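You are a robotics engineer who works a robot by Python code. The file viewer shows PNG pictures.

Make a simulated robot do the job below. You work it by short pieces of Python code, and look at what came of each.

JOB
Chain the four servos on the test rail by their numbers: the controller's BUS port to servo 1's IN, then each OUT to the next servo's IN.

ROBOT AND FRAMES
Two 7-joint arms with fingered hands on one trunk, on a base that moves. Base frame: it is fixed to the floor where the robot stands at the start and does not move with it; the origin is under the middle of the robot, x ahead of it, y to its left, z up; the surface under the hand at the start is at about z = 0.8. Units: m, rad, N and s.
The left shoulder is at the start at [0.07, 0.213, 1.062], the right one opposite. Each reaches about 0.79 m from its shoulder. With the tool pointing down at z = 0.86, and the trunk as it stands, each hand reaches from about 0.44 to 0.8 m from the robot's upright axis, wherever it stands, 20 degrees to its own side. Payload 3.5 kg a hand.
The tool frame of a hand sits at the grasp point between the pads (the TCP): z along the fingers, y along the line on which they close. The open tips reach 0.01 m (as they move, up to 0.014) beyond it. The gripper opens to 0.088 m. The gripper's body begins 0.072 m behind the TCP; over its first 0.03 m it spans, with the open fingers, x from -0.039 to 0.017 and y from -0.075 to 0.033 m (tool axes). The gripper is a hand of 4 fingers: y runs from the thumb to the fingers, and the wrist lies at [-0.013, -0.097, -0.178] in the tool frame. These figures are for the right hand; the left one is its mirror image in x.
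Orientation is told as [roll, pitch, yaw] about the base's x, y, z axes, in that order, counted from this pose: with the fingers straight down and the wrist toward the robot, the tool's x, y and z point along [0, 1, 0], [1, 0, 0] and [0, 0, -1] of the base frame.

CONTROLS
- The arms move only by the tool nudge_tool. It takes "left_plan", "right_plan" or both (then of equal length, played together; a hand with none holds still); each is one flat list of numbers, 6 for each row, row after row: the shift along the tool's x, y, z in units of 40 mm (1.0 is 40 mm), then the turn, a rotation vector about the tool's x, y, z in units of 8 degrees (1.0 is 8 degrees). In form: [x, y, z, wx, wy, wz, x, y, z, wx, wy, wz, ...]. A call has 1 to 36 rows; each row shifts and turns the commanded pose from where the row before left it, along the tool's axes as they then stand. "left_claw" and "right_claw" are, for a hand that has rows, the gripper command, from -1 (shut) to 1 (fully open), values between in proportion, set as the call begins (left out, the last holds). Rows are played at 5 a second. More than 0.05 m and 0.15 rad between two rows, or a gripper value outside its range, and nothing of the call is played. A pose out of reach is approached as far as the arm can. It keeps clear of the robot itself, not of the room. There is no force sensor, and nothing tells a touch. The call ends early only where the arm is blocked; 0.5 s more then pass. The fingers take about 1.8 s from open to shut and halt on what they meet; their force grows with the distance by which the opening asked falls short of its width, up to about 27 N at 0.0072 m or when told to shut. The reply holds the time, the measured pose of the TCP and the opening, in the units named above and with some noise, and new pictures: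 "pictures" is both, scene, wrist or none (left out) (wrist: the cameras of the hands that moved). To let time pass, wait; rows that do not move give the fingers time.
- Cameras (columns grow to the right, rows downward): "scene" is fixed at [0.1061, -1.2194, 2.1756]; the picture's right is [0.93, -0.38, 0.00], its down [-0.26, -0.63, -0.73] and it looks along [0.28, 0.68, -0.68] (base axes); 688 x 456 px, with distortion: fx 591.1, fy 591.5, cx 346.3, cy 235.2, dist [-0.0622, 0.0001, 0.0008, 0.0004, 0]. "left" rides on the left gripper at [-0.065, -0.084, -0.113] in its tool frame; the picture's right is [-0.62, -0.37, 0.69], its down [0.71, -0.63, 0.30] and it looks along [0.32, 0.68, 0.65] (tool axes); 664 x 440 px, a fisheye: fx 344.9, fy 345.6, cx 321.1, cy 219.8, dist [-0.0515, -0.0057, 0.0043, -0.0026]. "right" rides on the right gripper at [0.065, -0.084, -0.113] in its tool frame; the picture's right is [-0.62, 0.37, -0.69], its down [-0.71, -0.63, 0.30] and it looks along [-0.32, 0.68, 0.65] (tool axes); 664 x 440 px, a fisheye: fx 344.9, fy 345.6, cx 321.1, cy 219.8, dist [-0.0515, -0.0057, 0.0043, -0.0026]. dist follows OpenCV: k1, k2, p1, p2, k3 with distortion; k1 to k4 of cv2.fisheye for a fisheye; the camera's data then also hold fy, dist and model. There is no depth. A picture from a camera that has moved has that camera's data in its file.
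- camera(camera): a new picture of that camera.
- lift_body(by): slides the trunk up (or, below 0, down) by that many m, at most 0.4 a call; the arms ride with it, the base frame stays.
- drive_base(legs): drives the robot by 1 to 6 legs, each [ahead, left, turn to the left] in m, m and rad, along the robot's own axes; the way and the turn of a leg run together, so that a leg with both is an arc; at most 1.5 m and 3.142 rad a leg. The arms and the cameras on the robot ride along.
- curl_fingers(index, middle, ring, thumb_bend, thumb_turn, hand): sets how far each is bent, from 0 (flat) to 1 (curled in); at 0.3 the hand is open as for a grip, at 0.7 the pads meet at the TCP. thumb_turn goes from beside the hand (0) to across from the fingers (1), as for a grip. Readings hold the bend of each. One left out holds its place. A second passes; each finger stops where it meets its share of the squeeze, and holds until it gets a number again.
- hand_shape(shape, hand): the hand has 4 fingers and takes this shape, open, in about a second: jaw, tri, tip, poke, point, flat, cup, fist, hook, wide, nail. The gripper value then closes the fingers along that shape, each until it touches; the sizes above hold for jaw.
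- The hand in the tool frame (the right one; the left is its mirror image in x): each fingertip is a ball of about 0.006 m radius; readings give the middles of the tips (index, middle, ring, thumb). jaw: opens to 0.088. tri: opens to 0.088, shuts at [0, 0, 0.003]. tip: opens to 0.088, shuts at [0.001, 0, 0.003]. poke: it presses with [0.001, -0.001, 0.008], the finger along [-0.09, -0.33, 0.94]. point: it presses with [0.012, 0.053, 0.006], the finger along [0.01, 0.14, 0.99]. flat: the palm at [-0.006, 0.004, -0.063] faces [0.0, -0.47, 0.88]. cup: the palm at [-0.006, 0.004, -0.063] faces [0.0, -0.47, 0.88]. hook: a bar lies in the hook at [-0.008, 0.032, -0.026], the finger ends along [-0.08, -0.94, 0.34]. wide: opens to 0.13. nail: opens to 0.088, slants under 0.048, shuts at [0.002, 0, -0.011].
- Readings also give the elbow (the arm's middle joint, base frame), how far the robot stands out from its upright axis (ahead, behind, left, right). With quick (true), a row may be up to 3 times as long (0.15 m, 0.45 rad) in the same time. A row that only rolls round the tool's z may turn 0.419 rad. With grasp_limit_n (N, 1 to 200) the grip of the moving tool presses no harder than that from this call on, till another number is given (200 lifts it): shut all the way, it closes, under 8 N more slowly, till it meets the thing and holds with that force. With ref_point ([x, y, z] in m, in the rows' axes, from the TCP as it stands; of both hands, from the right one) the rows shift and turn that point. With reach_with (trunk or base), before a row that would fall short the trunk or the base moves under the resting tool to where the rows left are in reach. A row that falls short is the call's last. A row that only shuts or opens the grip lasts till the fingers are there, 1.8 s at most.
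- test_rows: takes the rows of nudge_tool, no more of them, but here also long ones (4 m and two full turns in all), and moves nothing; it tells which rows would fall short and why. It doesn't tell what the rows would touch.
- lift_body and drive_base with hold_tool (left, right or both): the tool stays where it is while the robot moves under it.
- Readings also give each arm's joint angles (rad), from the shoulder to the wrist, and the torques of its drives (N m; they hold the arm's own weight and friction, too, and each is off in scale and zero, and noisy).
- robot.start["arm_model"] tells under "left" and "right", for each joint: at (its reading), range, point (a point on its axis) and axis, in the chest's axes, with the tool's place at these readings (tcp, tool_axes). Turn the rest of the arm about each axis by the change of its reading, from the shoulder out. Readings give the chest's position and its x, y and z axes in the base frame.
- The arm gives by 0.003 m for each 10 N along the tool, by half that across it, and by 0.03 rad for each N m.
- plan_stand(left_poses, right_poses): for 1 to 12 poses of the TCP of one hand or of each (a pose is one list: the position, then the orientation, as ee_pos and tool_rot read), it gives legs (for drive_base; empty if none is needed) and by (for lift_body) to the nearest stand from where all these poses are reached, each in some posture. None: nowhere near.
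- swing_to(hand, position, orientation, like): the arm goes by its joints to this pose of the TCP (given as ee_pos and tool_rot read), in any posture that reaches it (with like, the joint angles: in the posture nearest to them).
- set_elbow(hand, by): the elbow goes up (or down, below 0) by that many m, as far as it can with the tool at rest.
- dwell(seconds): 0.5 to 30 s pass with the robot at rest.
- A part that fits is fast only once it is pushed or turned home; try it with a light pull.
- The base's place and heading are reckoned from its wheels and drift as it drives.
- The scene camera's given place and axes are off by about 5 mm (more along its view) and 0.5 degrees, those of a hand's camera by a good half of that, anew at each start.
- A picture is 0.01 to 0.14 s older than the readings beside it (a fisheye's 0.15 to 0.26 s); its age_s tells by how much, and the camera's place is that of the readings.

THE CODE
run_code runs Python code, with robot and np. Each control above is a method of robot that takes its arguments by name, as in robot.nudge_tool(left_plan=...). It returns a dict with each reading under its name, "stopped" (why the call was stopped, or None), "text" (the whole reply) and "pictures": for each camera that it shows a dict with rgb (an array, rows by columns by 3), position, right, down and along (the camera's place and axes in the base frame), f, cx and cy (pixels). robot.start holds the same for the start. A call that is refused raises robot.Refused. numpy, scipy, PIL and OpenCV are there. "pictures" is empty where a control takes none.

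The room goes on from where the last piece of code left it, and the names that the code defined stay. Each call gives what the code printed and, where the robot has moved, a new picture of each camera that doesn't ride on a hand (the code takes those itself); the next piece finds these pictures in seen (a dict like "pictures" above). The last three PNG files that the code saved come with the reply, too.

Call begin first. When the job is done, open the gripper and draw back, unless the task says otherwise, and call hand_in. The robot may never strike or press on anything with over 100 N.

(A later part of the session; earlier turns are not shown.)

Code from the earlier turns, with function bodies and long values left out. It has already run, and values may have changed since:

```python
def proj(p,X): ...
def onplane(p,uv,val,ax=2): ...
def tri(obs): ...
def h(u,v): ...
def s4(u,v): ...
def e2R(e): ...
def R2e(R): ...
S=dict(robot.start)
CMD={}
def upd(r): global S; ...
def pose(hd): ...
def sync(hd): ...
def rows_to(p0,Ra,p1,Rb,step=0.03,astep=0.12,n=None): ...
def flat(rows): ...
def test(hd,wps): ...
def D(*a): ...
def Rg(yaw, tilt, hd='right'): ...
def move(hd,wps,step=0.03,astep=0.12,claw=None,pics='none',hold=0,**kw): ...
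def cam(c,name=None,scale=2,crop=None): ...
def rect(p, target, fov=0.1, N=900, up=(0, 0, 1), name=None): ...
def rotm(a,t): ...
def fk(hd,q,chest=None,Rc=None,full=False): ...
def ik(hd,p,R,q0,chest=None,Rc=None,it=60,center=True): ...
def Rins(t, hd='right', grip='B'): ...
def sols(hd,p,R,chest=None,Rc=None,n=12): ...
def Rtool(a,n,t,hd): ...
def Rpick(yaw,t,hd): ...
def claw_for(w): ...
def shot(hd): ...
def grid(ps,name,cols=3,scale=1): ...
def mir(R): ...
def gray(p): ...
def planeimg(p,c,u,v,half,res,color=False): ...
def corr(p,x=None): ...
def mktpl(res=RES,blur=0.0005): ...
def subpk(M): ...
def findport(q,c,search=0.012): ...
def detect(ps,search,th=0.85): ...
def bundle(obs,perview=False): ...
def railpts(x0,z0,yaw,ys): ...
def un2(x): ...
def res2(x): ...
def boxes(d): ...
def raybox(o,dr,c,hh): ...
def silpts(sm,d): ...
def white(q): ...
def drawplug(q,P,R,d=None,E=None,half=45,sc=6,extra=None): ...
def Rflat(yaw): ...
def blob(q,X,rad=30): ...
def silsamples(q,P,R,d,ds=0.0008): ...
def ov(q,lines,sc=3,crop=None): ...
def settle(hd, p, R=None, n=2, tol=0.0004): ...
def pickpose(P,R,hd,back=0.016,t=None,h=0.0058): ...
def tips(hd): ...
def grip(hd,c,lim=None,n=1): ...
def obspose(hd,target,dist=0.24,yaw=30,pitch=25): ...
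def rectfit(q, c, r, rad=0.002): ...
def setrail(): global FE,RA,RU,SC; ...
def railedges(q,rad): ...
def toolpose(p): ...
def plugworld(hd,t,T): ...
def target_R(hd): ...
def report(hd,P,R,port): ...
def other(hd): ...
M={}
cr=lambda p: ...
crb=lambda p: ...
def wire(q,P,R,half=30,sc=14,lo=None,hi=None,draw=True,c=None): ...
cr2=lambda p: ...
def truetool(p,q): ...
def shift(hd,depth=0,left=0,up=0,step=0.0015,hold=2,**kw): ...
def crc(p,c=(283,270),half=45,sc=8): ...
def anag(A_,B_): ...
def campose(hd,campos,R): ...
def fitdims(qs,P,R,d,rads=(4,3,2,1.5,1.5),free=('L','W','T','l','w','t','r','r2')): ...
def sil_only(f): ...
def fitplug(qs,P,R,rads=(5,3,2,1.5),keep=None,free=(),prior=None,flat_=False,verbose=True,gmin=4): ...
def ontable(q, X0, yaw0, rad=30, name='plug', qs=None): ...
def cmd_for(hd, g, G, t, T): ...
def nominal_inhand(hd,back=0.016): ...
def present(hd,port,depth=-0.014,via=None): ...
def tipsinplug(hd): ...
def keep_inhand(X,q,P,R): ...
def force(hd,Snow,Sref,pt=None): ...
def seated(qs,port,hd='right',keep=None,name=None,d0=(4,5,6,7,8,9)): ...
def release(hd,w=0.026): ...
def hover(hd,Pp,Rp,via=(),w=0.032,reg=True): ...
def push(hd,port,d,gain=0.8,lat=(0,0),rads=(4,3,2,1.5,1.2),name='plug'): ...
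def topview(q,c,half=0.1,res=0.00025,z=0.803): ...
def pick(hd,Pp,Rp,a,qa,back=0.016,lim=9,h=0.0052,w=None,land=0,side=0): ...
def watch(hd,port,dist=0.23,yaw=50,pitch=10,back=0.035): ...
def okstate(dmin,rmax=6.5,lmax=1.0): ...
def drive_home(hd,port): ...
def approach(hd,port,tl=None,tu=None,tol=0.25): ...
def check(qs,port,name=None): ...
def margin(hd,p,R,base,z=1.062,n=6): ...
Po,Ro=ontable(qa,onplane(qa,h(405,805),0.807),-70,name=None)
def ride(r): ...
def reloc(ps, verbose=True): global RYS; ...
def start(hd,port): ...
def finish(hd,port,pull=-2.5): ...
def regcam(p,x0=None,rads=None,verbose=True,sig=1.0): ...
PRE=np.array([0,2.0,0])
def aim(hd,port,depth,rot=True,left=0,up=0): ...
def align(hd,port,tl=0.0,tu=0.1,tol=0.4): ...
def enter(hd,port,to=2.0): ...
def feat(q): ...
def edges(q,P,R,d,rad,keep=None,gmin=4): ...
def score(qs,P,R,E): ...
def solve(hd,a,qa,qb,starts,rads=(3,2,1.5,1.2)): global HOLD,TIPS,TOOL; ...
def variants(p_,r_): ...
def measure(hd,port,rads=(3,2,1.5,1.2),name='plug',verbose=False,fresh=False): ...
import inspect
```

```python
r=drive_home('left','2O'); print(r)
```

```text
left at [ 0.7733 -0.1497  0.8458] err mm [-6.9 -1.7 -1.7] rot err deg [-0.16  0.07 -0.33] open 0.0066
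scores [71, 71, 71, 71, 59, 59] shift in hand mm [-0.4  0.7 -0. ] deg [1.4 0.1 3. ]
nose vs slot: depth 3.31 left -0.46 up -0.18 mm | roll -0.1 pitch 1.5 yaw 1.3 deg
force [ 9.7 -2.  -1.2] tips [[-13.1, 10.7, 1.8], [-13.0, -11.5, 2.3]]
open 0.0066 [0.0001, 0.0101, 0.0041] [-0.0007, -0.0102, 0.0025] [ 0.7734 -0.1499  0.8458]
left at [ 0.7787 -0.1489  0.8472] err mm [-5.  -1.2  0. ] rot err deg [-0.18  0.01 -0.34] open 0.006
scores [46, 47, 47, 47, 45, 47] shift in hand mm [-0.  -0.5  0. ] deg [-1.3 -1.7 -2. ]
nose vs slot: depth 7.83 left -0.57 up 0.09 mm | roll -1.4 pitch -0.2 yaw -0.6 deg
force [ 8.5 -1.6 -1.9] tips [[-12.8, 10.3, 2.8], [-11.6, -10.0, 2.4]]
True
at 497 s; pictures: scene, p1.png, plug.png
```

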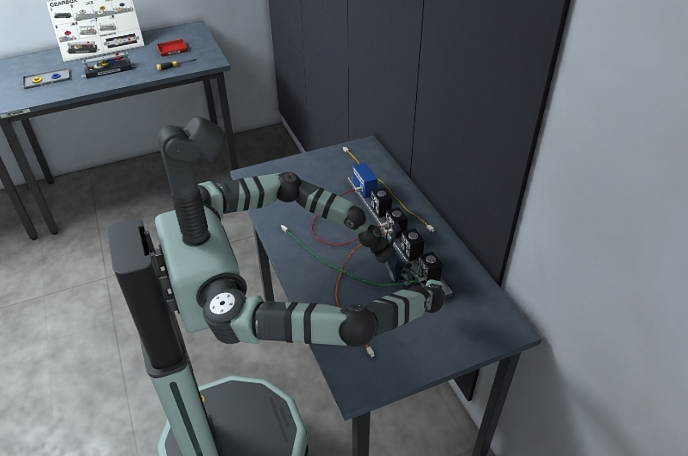

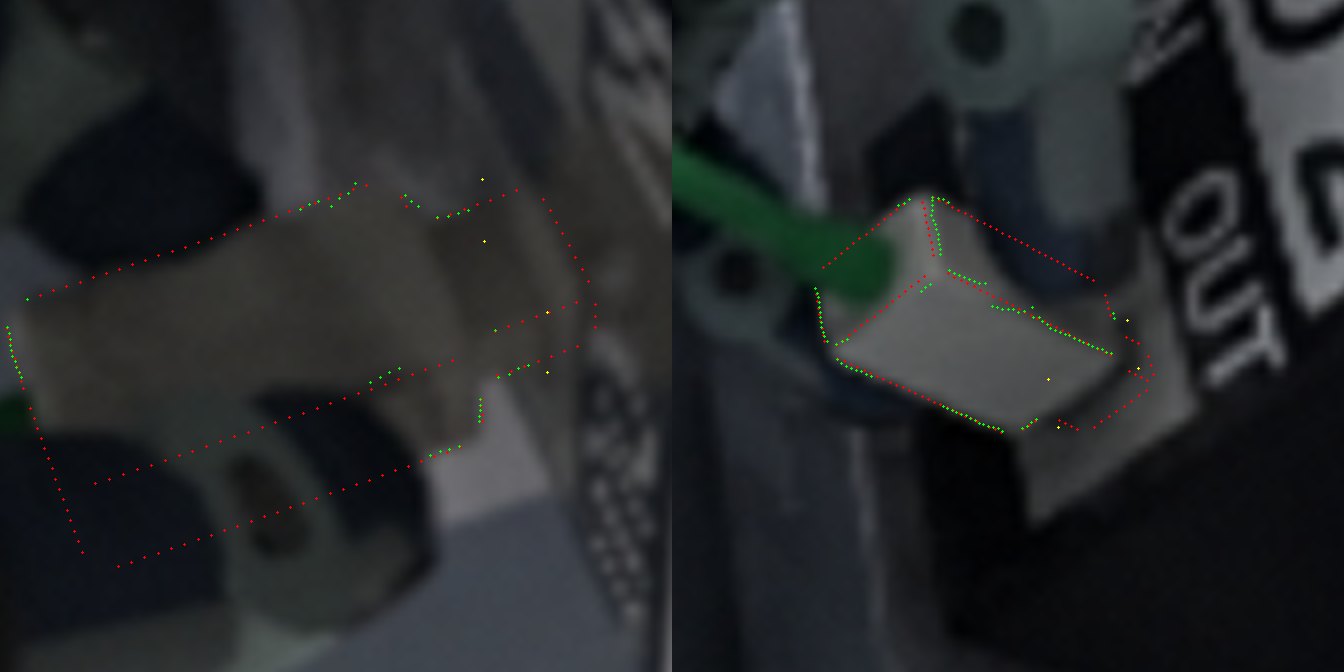

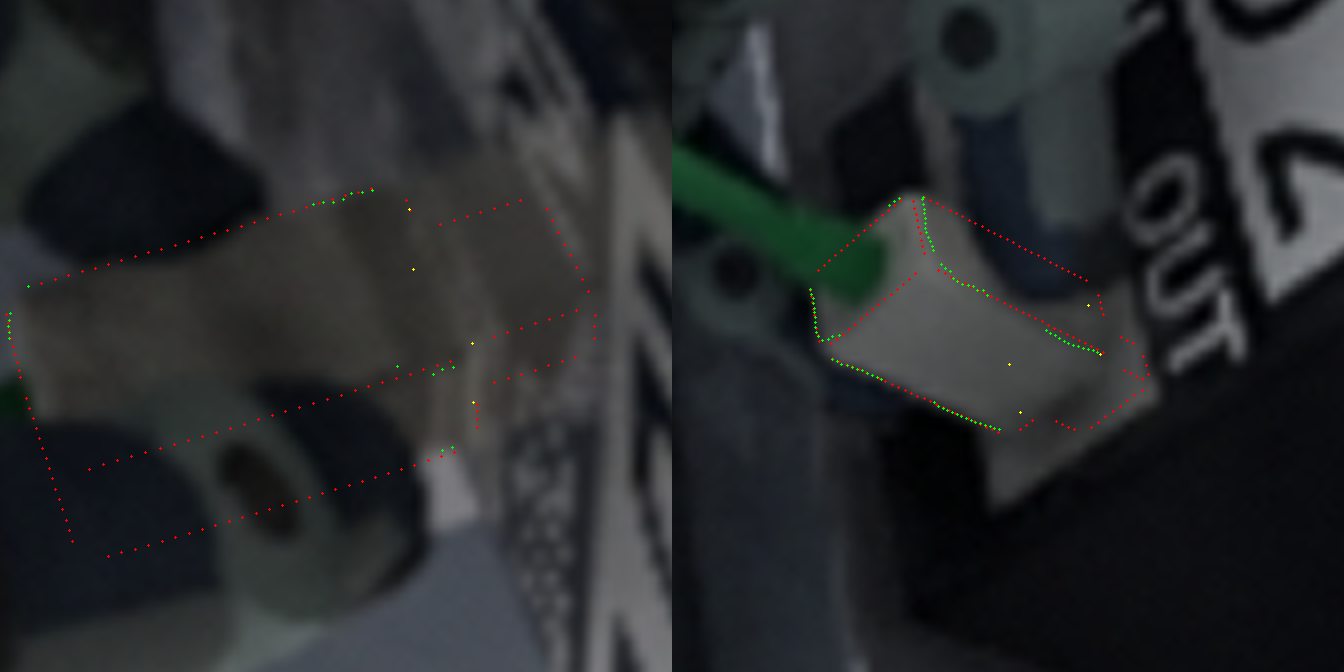

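```python
r=finish('left','2O')
```

```text
left at [ 0.7792 -0.149   0.8473] err mm [-7.  -1.3  0.1] rot err deg [-0.14  0.12 -0.39] open 0.006
home force [11.5 -2.4 -1.9]
2O depth by rear edges 7.9 score 28
left at [ 0.7789 -0.1483  0.8459] err mm [-2.3 -0.5 -1.3] rot err deg [-0.19  0.02 -0.28] open 0.006
  F [ 5.9 -1.  -1.7]
left at [ 0.7758 -0.1487  0.8469] err mm [-1.6 -0.9 -0.3] rot err deg [-0.12 -0.19  0.  ] open 0.0056
  F [-1.5  1.2  0.3]
left at [ 0.7753 -0.149   0.8468] err mm [-1.1 -1.2 -0.4] rot err deg [-0.19 -0.35  0.  ] open 0.0056
  F [-1.8 -0.5 -1.9]
left at [ 0.7755 -0.1497  0.8463] err mm [ 0.1 -1.9 -0.9] rot err deg [-0.15 -0.25  0.  ] open 0.0055
  F [-4.   1.2 -0.9]
pull force [-3.6  0.5 -1.6]
2O depth by rear edges 8.0 score 24
left at [ 0.7765 -0.1483  0.8453] err mm [-1.4 -0.5 -1.9] rot err deg [-0.14 -0.06 -0.17] open 0.0059
open 0.0258 [0.0002, 0.0197, 0.0037] [0.0005, -0.0199, 0.0023] [ 0.7766 -0.1482  0.8451]
left at [ 0.7589 -0.1285  0.8485] err mm [-2.3  0.8 -1.2] rot err deg [-0.14 -0.    0.01] open 0.0258
left at [ 0.743  -0.1108  0.8895] err mm [-1.6  0.  -2.8] rot err deg [-0.14 -0.    0.12] open 0.0258
2O depth by rear edges 7.8 score 26
2O depth by rear edges 7.8 score 41
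at 508 s; pictures: scene, plug.png, a.png
```

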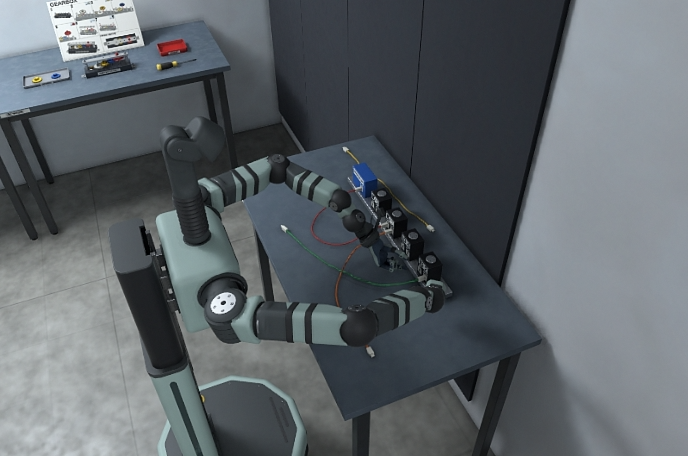

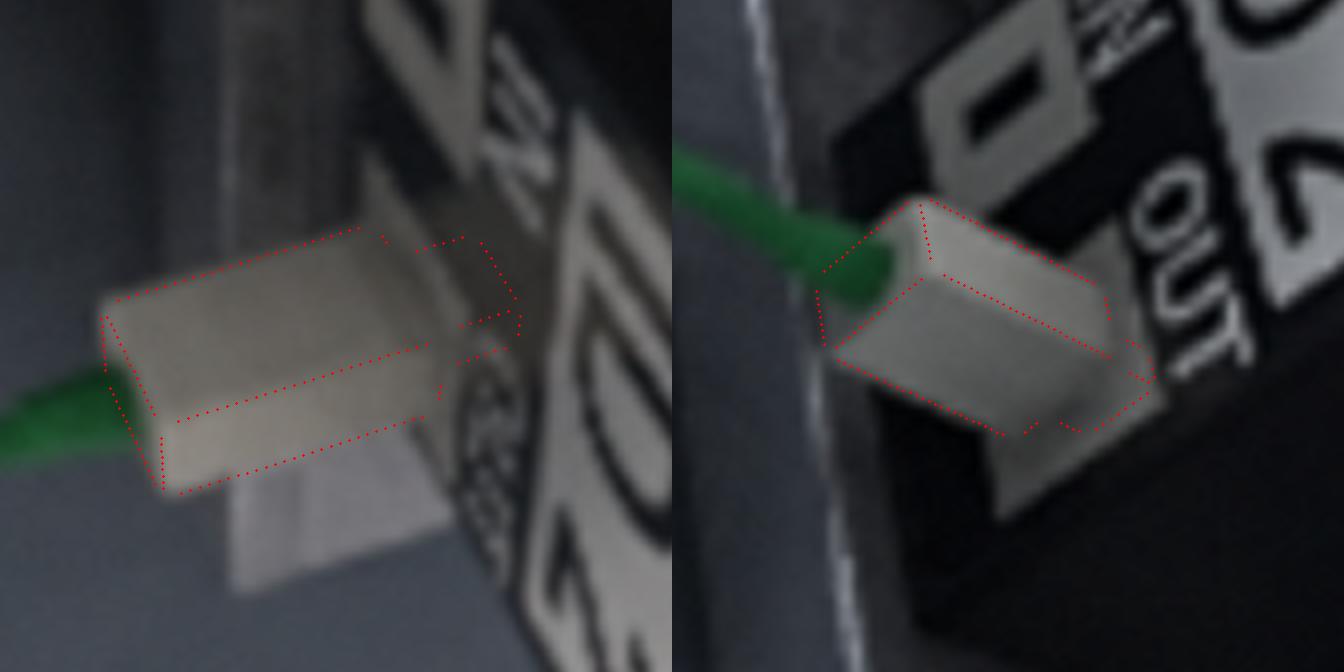

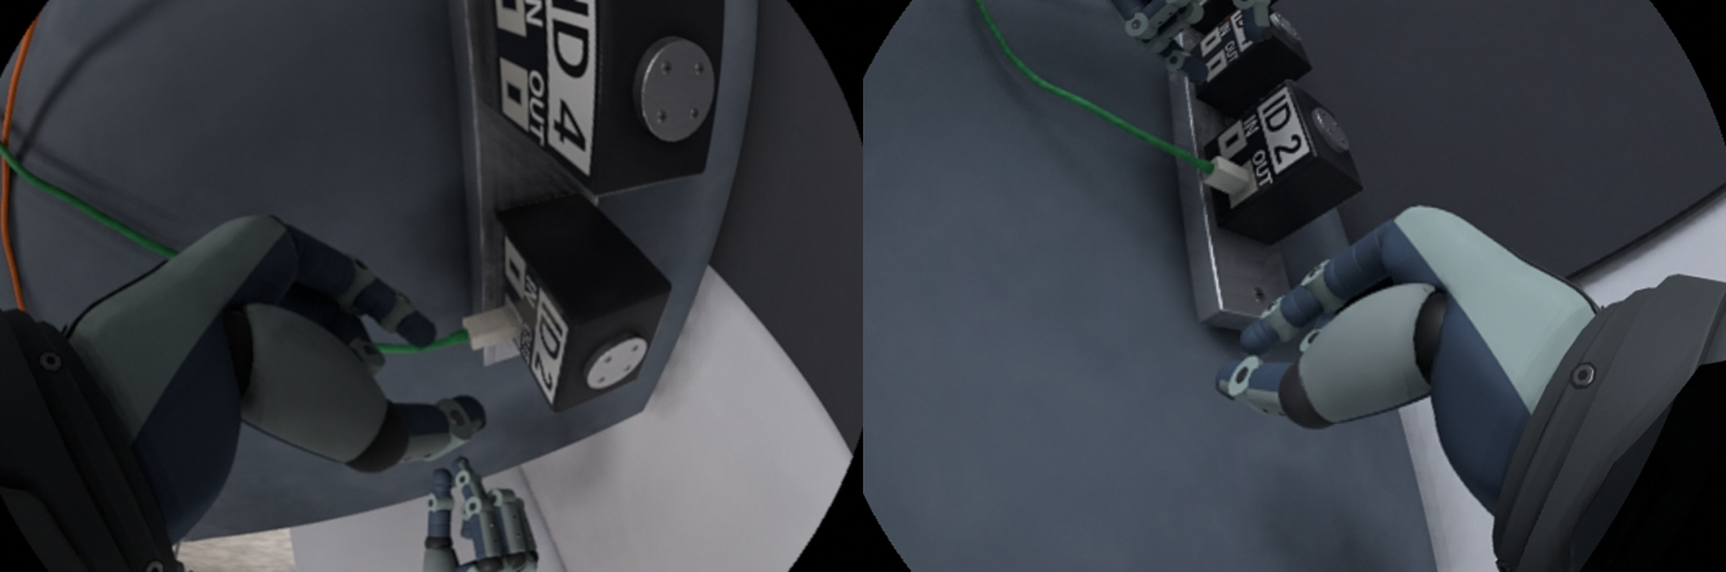

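```python
p,R=CMD['left']
move('left',[(p+np.array([-0.02,0.01,0.07]),R)])
p,R=CMD['right']
print(p)
wps=[(p+np.array([-0.01,-0.02,0.07]),R),(np.array([0.66,-0.44,0.98]),e2R(D(0,-10,20)))]
print(test('right',wps))
move('right',wps)
a=shot('right'); b=shot('left')
grid([a,b],'a',2,1.3)
print(Po,Ro)
```

```text
left at [ 0.7224 -0.1003  0.9591] err mm [-2.2  0.5 -3.2] rot err deg [-0.13 -0.01  0.06] open 0.0258
[ 0.749  -0.2657  0.8684]
every row is in reach
right fingertips at the last pose, as now bent (base frame): [[0.669, -0.435, 0.977], [0.654, -0.449, 1.017], [0.655, -0.464, 1.024], [0.652, -0.443, 0.975]]
{'stopped': None, 'text': 'every row is in reach\nright fingertips at the last pose, as now bent (base frame): [[0.669, -0.435, 0.977], [0.654, -0.449, 1.017], [0.655, -0.464, 1.024], [0.652, -0.443, 0.975]]', 'every row is in reach': '', 'right fingertips at the last pose, as now bent (base frame)': [[0.669, -0.435, 0.977], [0.654, -0.449, 1.017], [0.655, -0.464, 1.024], [0.652, -0.443, 0.975]], 'pictures': {}}
right at [ 0.661  -0.4387  0.979 ] err mm [ 1.   1.3 -1. ] rot err deg [-0.11 -0.19  0.31] open 0.0036
[ 0.5397 -0.3251  0.8052] [[ 0.0606  0.9982 -0.0002]
 [-0.9982  0.0606 -0.0001]
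 [-0.0001  0.0002  1.    ]]
at 513 s; pictures: scene, a.png
```

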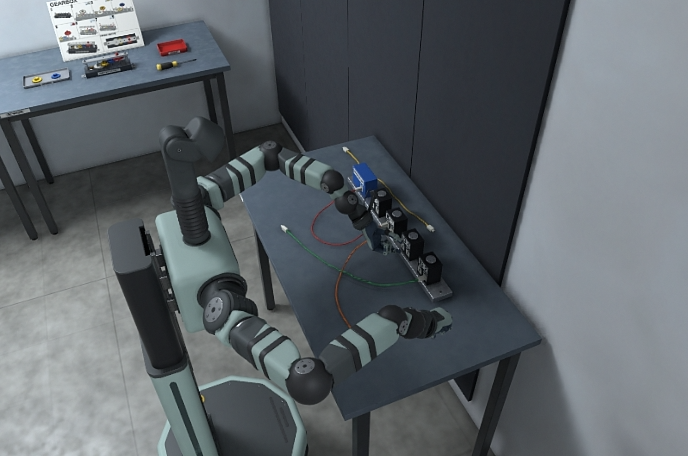

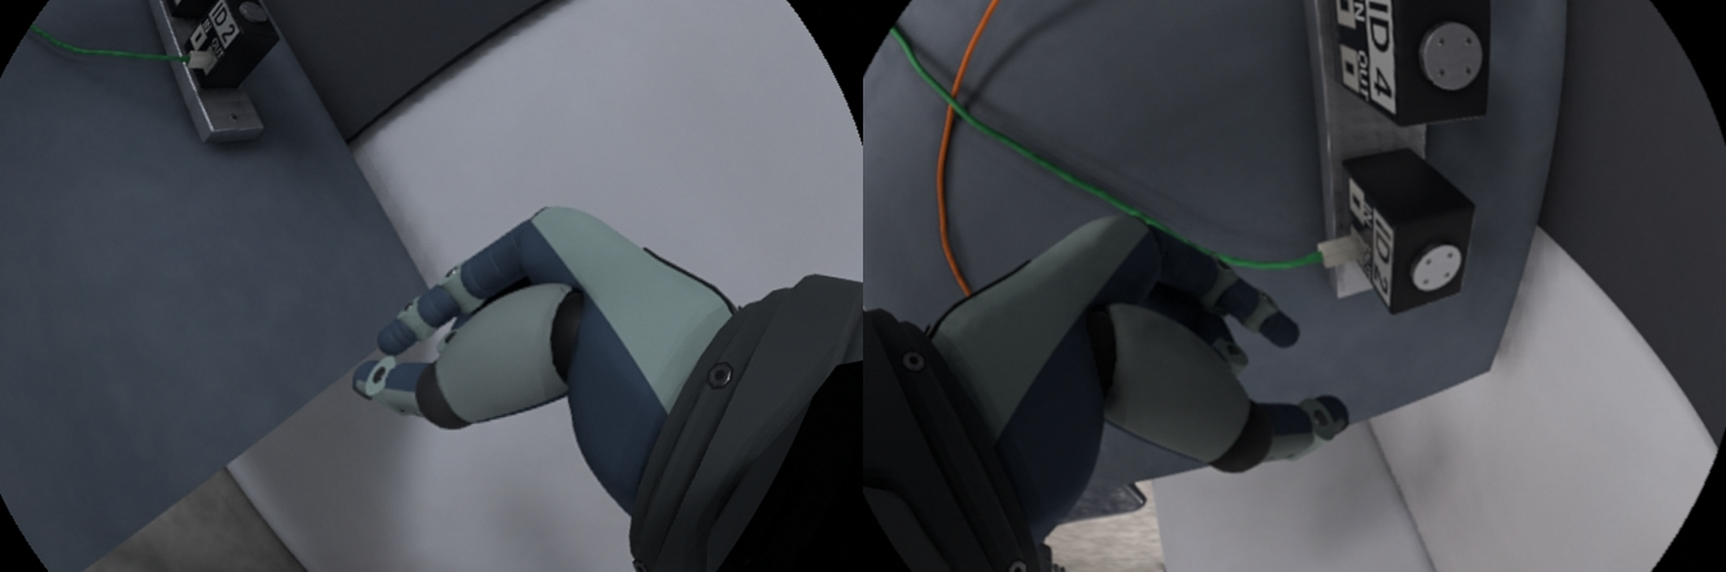

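```python
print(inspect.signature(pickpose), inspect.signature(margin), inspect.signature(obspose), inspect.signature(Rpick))
print({k:S[k] for k in ['right_elbow','left_elbow','right_joint angles','left_joint angles']})
pp=pickpose('left',Po,Ro) if False else None
import dis
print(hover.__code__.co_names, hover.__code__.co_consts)
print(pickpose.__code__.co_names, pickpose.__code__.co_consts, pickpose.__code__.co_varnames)
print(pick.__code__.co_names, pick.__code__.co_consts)
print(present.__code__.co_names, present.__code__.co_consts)
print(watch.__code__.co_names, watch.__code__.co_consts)
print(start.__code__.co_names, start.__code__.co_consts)
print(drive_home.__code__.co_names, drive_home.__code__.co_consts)
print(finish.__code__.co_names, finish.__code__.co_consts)
```

```text
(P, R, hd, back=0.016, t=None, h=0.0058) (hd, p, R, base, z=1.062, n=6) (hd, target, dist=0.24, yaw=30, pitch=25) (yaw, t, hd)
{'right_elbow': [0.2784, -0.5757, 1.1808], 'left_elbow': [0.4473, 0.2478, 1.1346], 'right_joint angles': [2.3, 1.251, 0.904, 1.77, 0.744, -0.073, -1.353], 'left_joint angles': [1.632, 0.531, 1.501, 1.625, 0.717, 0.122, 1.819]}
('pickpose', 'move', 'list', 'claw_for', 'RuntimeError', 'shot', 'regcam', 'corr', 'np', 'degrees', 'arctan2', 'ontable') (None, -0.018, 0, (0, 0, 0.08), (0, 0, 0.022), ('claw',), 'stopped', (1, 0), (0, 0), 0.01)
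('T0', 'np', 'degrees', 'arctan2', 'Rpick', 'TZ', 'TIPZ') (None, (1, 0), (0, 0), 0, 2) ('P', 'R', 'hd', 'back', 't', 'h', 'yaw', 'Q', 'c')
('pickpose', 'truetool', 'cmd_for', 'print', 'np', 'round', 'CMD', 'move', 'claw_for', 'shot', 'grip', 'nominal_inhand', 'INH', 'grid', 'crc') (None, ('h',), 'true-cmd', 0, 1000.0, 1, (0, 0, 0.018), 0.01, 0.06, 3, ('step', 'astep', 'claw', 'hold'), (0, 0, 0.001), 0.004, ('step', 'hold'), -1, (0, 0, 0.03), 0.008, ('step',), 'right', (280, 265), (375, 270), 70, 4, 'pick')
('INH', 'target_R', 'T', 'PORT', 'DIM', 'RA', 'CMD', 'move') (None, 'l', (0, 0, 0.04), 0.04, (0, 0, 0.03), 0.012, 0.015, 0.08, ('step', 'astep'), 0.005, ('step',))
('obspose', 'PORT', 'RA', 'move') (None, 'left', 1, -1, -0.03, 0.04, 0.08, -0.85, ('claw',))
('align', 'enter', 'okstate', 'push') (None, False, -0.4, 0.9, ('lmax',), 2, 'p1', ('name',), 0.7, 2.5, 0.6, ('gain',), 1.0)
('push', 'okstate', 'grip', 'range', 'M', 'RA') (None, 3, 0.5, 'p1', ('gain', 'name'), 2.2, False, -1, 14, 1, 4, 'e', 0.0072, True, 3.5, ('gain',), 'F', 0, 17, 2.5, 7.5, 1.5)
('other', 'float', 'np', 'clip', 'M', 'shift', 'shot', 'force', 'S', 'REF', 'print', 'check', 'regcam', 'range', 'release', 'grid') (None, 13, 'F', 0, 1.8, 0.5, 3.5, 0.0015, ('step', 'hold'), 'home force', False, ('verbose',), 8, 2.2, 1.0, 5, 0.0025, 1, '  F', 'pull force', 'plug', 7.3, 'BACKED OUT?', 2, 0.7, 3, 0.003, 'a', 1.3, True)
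at 513 s; pictures: none, as the robot has not moved
```

```python
p,Q=pickpose(Po,Ro,'left')
print(p, margin('left',p,Q,(0.11,-0.09),1.12), margin('left',p+np.array([0,0,0.08]),Q,(0.11,-0.09),1.12))
for b in [(0.11,-0.15),(0.11,-0.2)]:
    print(b, margin('left',p,Q,b,1.12))
# wrist position of left at pick
print('wrist',p+Q@np.array([0.013,-0.097,-0.178]))
wps=[(np.array([0.56,-0.66,1.0]),e2R(D(0,-10,0)))]
r=test('right',wps)
```

```text
[ 0.5386 -0.3076  0.808 ] 0.37 0.21
(0.11, -0.15) 0.54
(0.11, -0.2) 0.57
wrist [ 0.435  -0.201   0.9464]
every row is in reach
right fingertips at the last pose, as now bent (base frame): [[0.57, -0.658, 0.997], [0.551, -0.666, 1.037], [0.547, -0.68, 1.044], [0.552, -0.659, 0.995]]
at 513 s; pictures: scene
```

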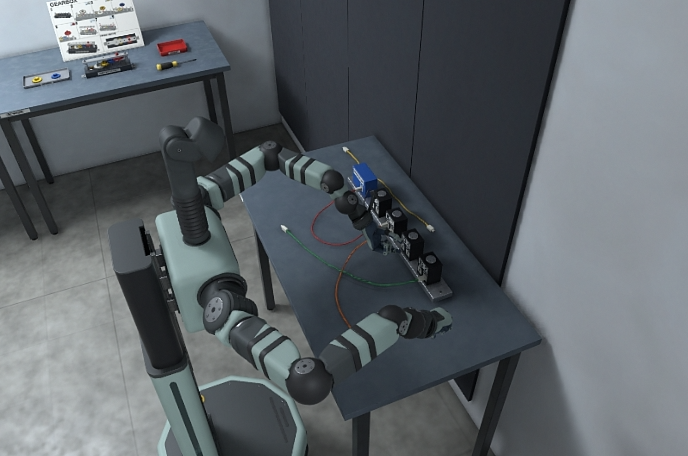

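```python
move('right',wps)
via=[(np.array([0.60,-0.18,0.93]),Rpick(-60,35,'left'))]
r=test('left',via+[(p+np.array([0,0,0.08]),Q),(p,Q)])
if 'every row is in reach' in r:
    Pp,Rp,a,qa=hover('left',Po,Ro,via,w=0.032)
    print(Pp,np.degrees(np.arctan2(Rp[1,0],Rp[0,0])))
```

```text
right at [ 0.5611 -0.6594  1.0005] err mm [1.1 0.6 0.5] rot err deg [ 0.06  0.09 -0.05] open 0.0036
every row is in reach
left fingertips at the last pose, as now bent (base frame): [[0.555, -0.309, 0.803], [0.532, -0.279, 0.835], [0.528, -0.264, 0.832], [0.516, -0.31, 0.805]]
left at [ 0.534  -0.2896  0.8297] err mm [-3.5  0.1 -0.3] rot err deg [-0.24  0.1  -0.27] open 0.0311
left reg 271 med 0.07 dx mm [-0.7 -0.3 -0.5]
plug [ 0.5396 -0.3236  0.8053] yaw -87.3 score 140 med 0.29
[ 0.5396 -0.3236  0.8053] -87.33399204022597
at 521 s; pictures: scene, plug.png
```

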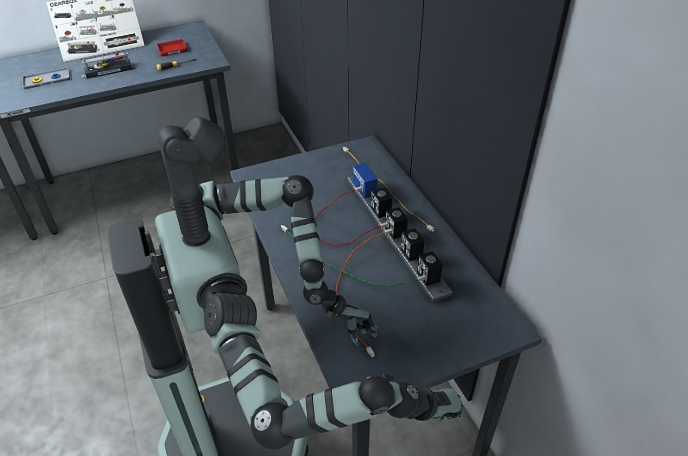

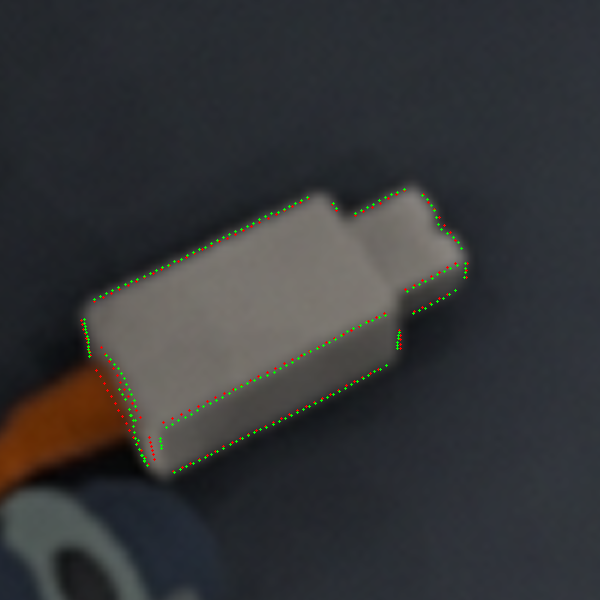

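```python
CMD['left']=truetool(a,qa)
pick('left',Pp,Rp,a,qa,back=0.016)
```

```text
true-cmd [0. 0. 0.]
left at [ 0.5377 -0.307   0.8237] err mm [-1.1 -0.9 -1.7] rot err deg [ 0.23 -0.1   0.03] open 0.0311
left at [ 0.5394 -0.3054  0.8093] err mm [0.6 0.7 1.9] rot err deg [ 0.11 -0.05  0.2 ] open 0.0319
open 0.0151 [-0.0018, 0.0138, 0.0029] [-0.0023, -0.0138, 0.0033] [ 0.54   -0.306   0.8099]
open 0.01 [-0.0009, 0.0107, 0.0028] [-0.0019, -0.0116, 0.0029] [ 0.5397 -0.306   0.8097]
left at [ 0.5388 -0.307   0.8363] err mm [-0.  -0.9 -1.1] rot err deg [ 0.11 -0.05  0.14] open 0.0133
at 528 s; pictures: scene, pick.png
```

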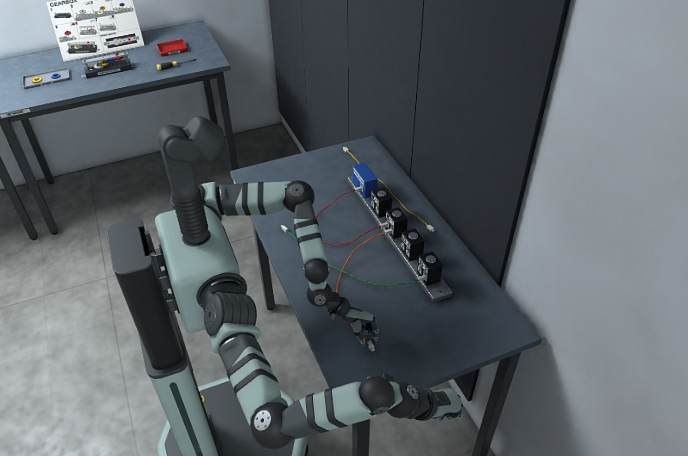

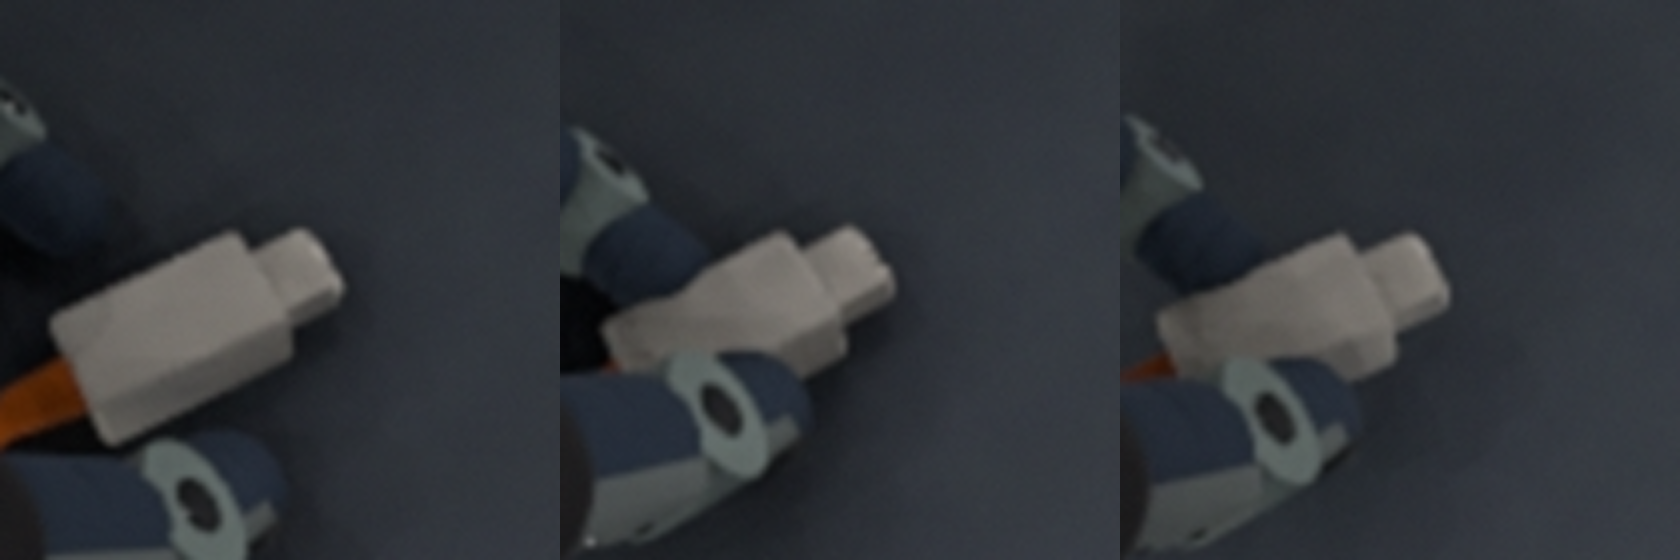

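```python
present('left','2I',-0.016,via=[(np.array([0.57,-0.27,0.89]),Rpick(-75,35,'left')),(np.array([0.65,-0.18,0.905]),Rpick(-50,35,'left'))])
move('right',[(np.array([0.68,-0.40,0.97]),e2R(D(0,-10,30)))])
watch('right','2I')
measure('left','2I',rads=(6,4,3,2,1.5,1.2),fresh=True)
grid([M['qa'],M['qb']],'a',2,1.3) if 'qa' in M else print(M.keys())
```

```text
left at [ 0.741 -0.116  0.845] err mm [ 0.4 -1.  -0.6] rot err deg [ 0.08 -0.2   0.21] open 0.0127
left at [ 0.7517 -0.1135  0.8445] err mm [-0.9  1.4 -1.1] rot err deg [ 0.11 -0.19  0.27] open 0.0128
right at [ 0.6804 -0.3999  0.97  ] err mm [0.4 0.1 0. ] rot err deg [-0.17  0.07 -0.17] open 0.0036
right at [ 0.7499 -0.2312  0.8677] err mm [ 1.3  0.5 -0.7] rot err deg [-0.4   0.19  0.17] open 0.0036
scores [117, 117, 117, 117, 117, 117, 118, 117, 117, 117] shift in hand mm [-0.9 -0.8  0.2] deg [-0.9 -1.7  1.8]
nose vs slot: depth -16.41 left 1.20 up -0.34 mm | roll -0.9 pitch -1.9 yaw 1.9 deg
at 543 s; pictures: scene, plug.png, a.png
```

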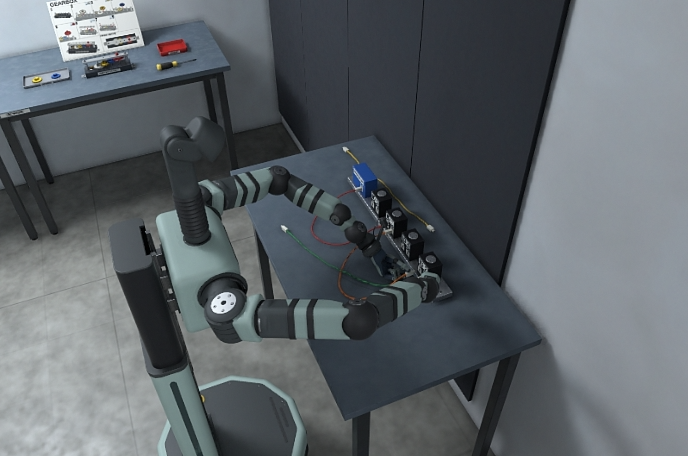

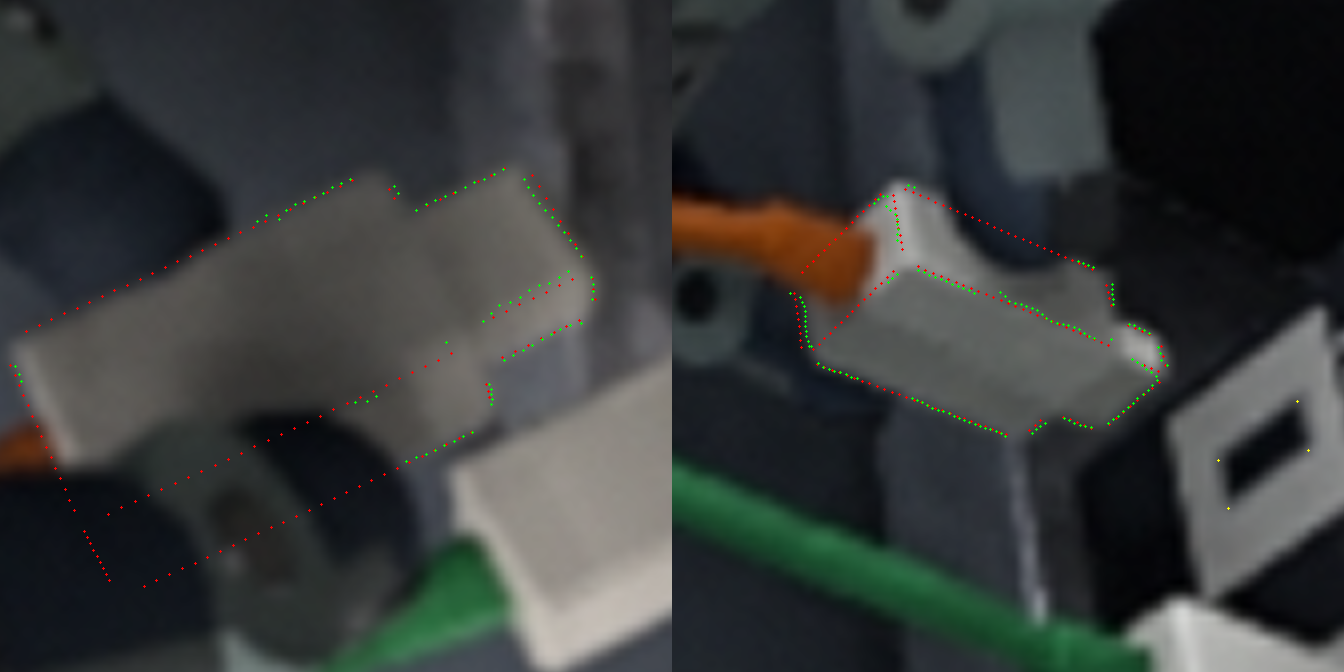

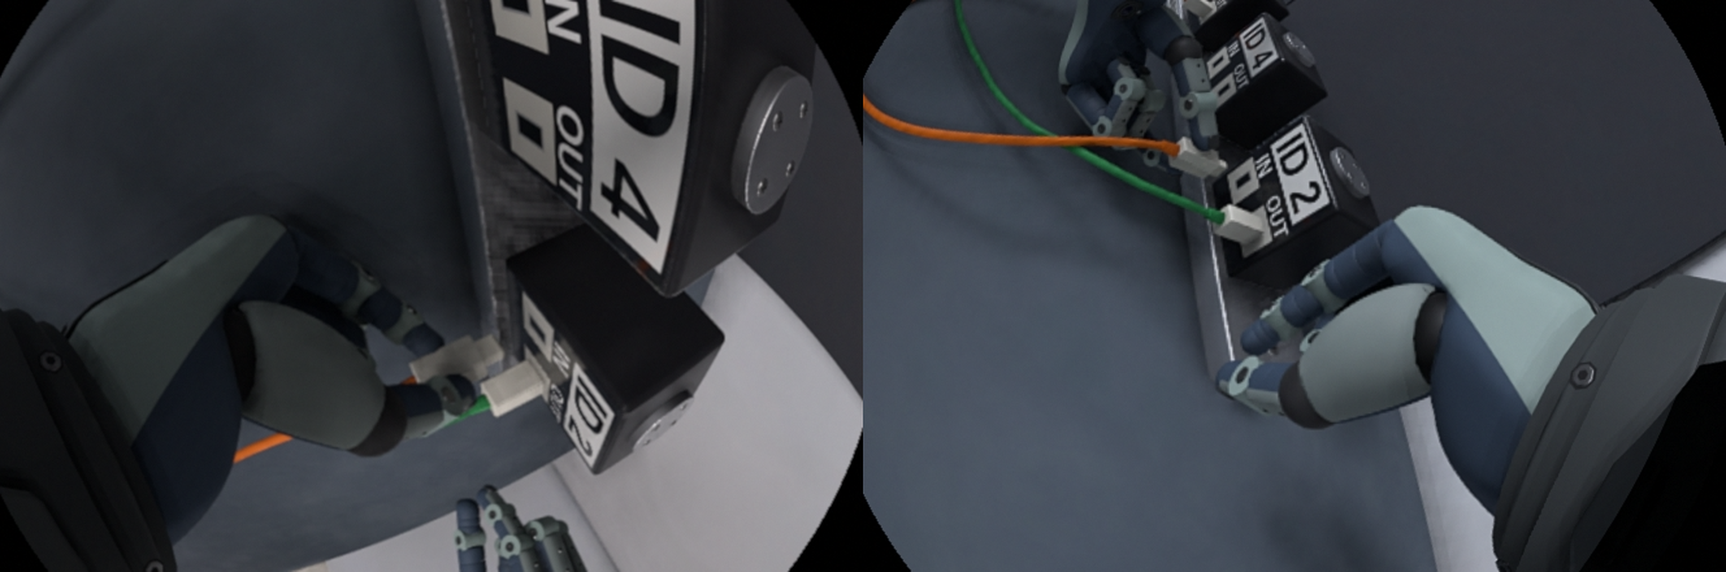

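```python
align('left','2I')
enter('left','2I')
```

```text
left at [ 0.7634 -0.1138  0.8454] err mm [ 0.2  1.3 -2.3] rot err deg [ 0.05 -0.04  0.31] open 0.0128
scores [97, 97, 97, 98, 97, 97] shift in hand mm [ 0.3 -0.1 -0.2] deg [-0.6  0.9 -0.4]
nose vs slot: depth -5.08 left -0.58 up -0.72 mm | roll -0.7 pitch 3.1 yaw -0.3 deg
left at [ 0.7654 -0.113   0.8479] err mm [ 0.6  1.6 -0.6] rot err deg [0.08 0.07 0.25] open 0.0128
scores [104, 103, 104, 104, 90, 104] shift in hand mm [0.2 0.2 0. ] deg [-0.5  0.2  0.9]
nose vs slot: depth -3.30 left 0.54 up -0.24 mm | roll -1.2 pitch 3.2 yaw 0.7 deg
left at [ 0.7652 -0.1158  0.8479] err mm [-0.4 -0.9 -0.8] rot err deg [0.05 0.08 0.25] open 0.0128
scores [96, 95, 96, 96, 78, 96] shift in hand mm [-0.1 -0.  -0. ] deg [-0.7  0.3  0.4]
nose vs slot: depth -2.38 left -0.22 up -0.28 mm | roll -1.9 pitch 3.6 yaw 1.0 deg
left at [ 0.7654 -0.1156  0.848 ] err mm [-0.7 -0.9 -0.9] rot err deg [0.05 0.02 0.2 ] open 0.0128
scores [97, 96, 96, 98, 96, 98] shift in hand mm [-0.   0.   0.1] deg [ 0.6 -0.3  0. ]
nose vs slot: depth -2.28 left -0.00 up -0.18 mm | roll -1.3 pitch 3.3 yaw 1.1 deg
left at [ 0.7694 -0.1147  0.8479] err mm [-1.  -0.  -1.1] rot err deg [0.04 0.02 0.14] open 0.0121
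scores [74, 75, 74, 75, 76, 75] shift in hand mm [-0.8  0.1 -1.2] deg [-0.7  3.4 -1. ]
nose vs slot: depth 0.86 left -0.00 up -1.19 mm | roll -1.8 pitch 6.8 yaw 0.1 deg
force [ 2.2 -0.2  0.3]
at 551 s; pictures: scene, p1.png, plug.png
```

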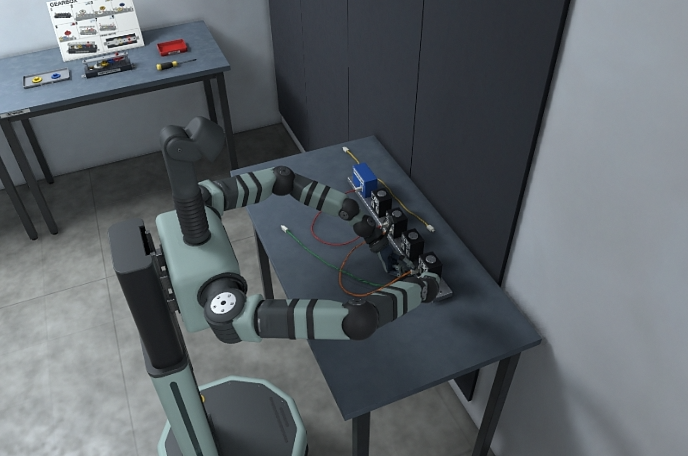

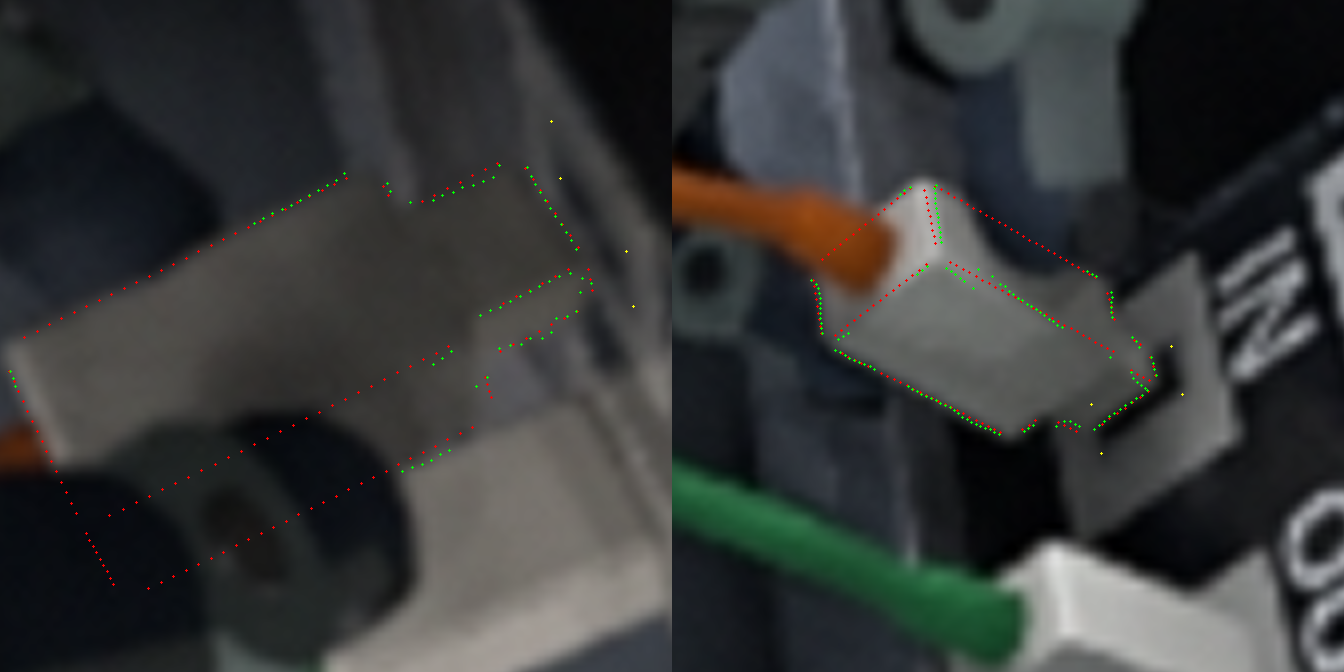

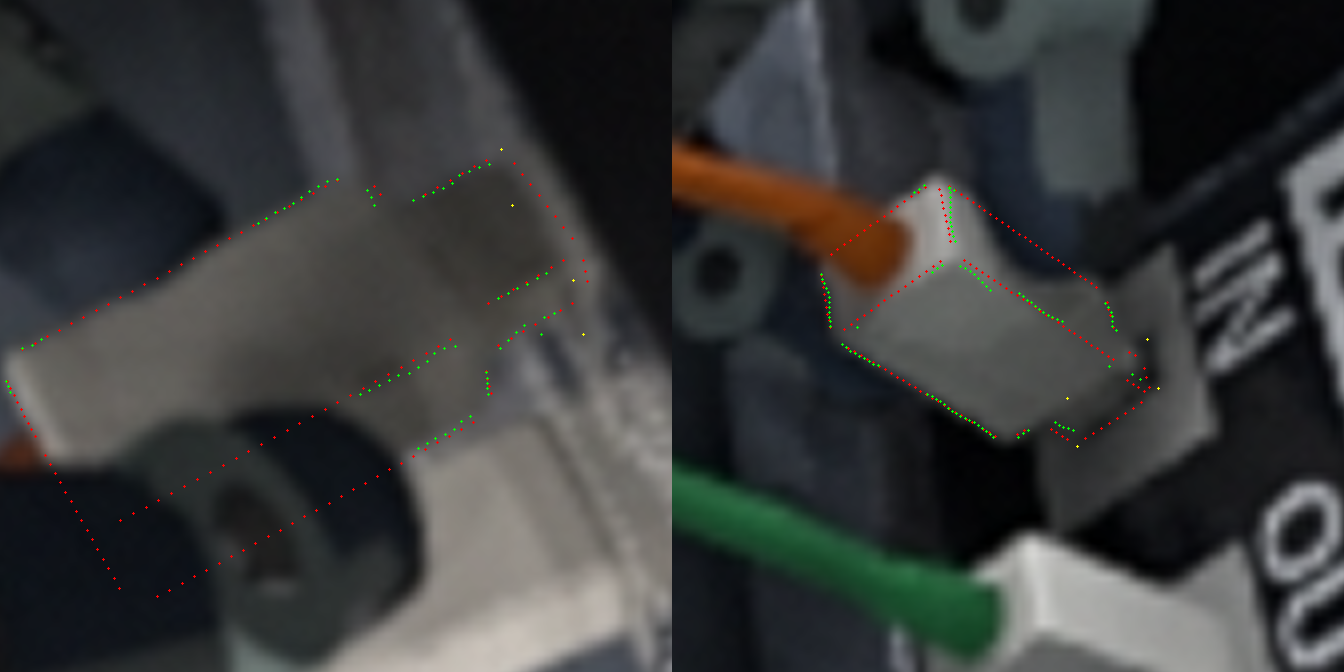

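```python
shift('left',-6,0,0)
measure('left','2I',rads=(4,3,2,1.5,1.2))
PRE[1]=0.5
align('left','2I',tu=0.2,tol=0.3)
```

```text
left at [ 0.7644 -0.1136  0.8494] err mm [0.  1.2 0.4] rot err deg [0.06 0.02 0.25] open 0.013
scores [99, 99, 98, 99, 100, 99] shift in hand mm [0.8 0.2 0.5] deg [-0.1 -0.7  1.5]
nose vs slot: depth -3.54 left 0.25 up 0.07 mm | roll -2.1 pitch 5.9 yaw 1.6 deg
left at [ 0.7611 -0.1133  0.8459] err mm [-0.8  1.1 -1.1] rot err deg [-0.01  0.2   0.13] open 0.013
scores [110, 110, 110, 111, 111, 110] shift in hand mm [-0.1 -0.2  0. ] deg [ 1.9 -0.1 -0.5]
nose vs slot: depth -7.24 left -0.48 up -0.35 mm | roll 1.9 pitch 0.6 yaw -0.8 deg
left at [ 0.7631 -0.1139  0.8448] err mm [-1.3  0.  -2.7] rot err deg [0.04 0.18 0.13] open 0.013
scores [107, 108, 107, 107, 108, 108] shift in hand mm [-0.1 -0.1 -0. ] deg [-0.5 -0.  -0. ]
nose vs slot: depth -5.07 left 0.23 up -0.29 mm | roll 1.4 pitch 0.6 yaw -0.7 deg
left at [ 0.7645 -0.1134  0.846 ] err mm [-1.6  0.7 -1.8] rot err deg [ 0.04  0.18 -0.09] open 0.0123
scores [110, 111, 110, 110, 108, 111] shift in hand mm [-0.5 -0.6  0.4] deg [ 2.5 -2.5 -0.4]
nose vs slot: depth -3.88 left -1.11 up 0.59 mm | roll 3.9 pitch -2.0 yaw -1.1 deg
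left at [ 0.7647 -0.1136  0.8457] err mm [ 0.9 -0.1 -2.4] rot err deg [-0.04  0.08  0.02] open 0.014
scores [103, 103, 103, 103, 103, 103] shift in hand mm [ 0.3  0.4 -0. ] deg [-1.9  0.2 -0.2]
nose vs slot: depth -4.90 left 0.50 up 0.07 mm | roll -1.8 pitch 0.5 yaw -0.1 deg
left at [ 0.7644 -0.1126  0.8462] err mm [-1.   1.3 -2. ] rot err deg [0.   0.04 0.31] open 0.014
scores [106, 106, 105, 106, 86, 105] shift in hand mm [-0.3  0.1  0.1] deg [-0.8 -0.3  0.5]
nose vs slot: depth -3.91 left 0.21 up 0.44 mm | roll -2.6 pitch 0.2 yaw 0.4 deg
left at [ 0.7667 -0.1132  0.8455] err mm [ 0.3  0.8 -2.5] rot err deg [ 0.08 -0.05  0.25] open 0.014
scores [93, 93, 93, 96, 93, 93] shift in hand mm [0.6 0.4 0.1] deg [ 0.2 -0.4  1.2]
nose vs slot: depth -1.70 left 0.73 up 0.60 mm | roll -2.4 pitch -0.3 yaw 1.6 deg
left at [ 0.7669 -0.1133  0.8456] err mm [-0.   1.1 -2.2] rot err deg [ 0.08 -0.05  0.08] open 0.014
scores [99, 99, 99, 99, 99, 99] shift in hand mm [-0.3 -0.1 -0. ] deg [-0.6 -0.1 -0.7]
nose vs slot: depth -1.60 left 0.48 up 0.56 mm | roll -3.0 pitch -0.3 yaw 0.9 deg
left at [ 0.7676 -0.1135  0.8464] err mm [ 0.2  1.2 -1.2] rot err deg [ 0.12 -0.09  0.02] open 0.014
scores [98, 98, 98, 98, 98, 98] shift in hand mm [-0.3 -0.2 -0.1] deg [ 0.4  0.5 -0.1]
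nose vs slot: depth -1.30 left 0.17 up 0.29 mm | roll -2.6 pitch 0.2 yaw 0.7 deg
at 565 s; pictures: scene, plug.png, p1.png
```

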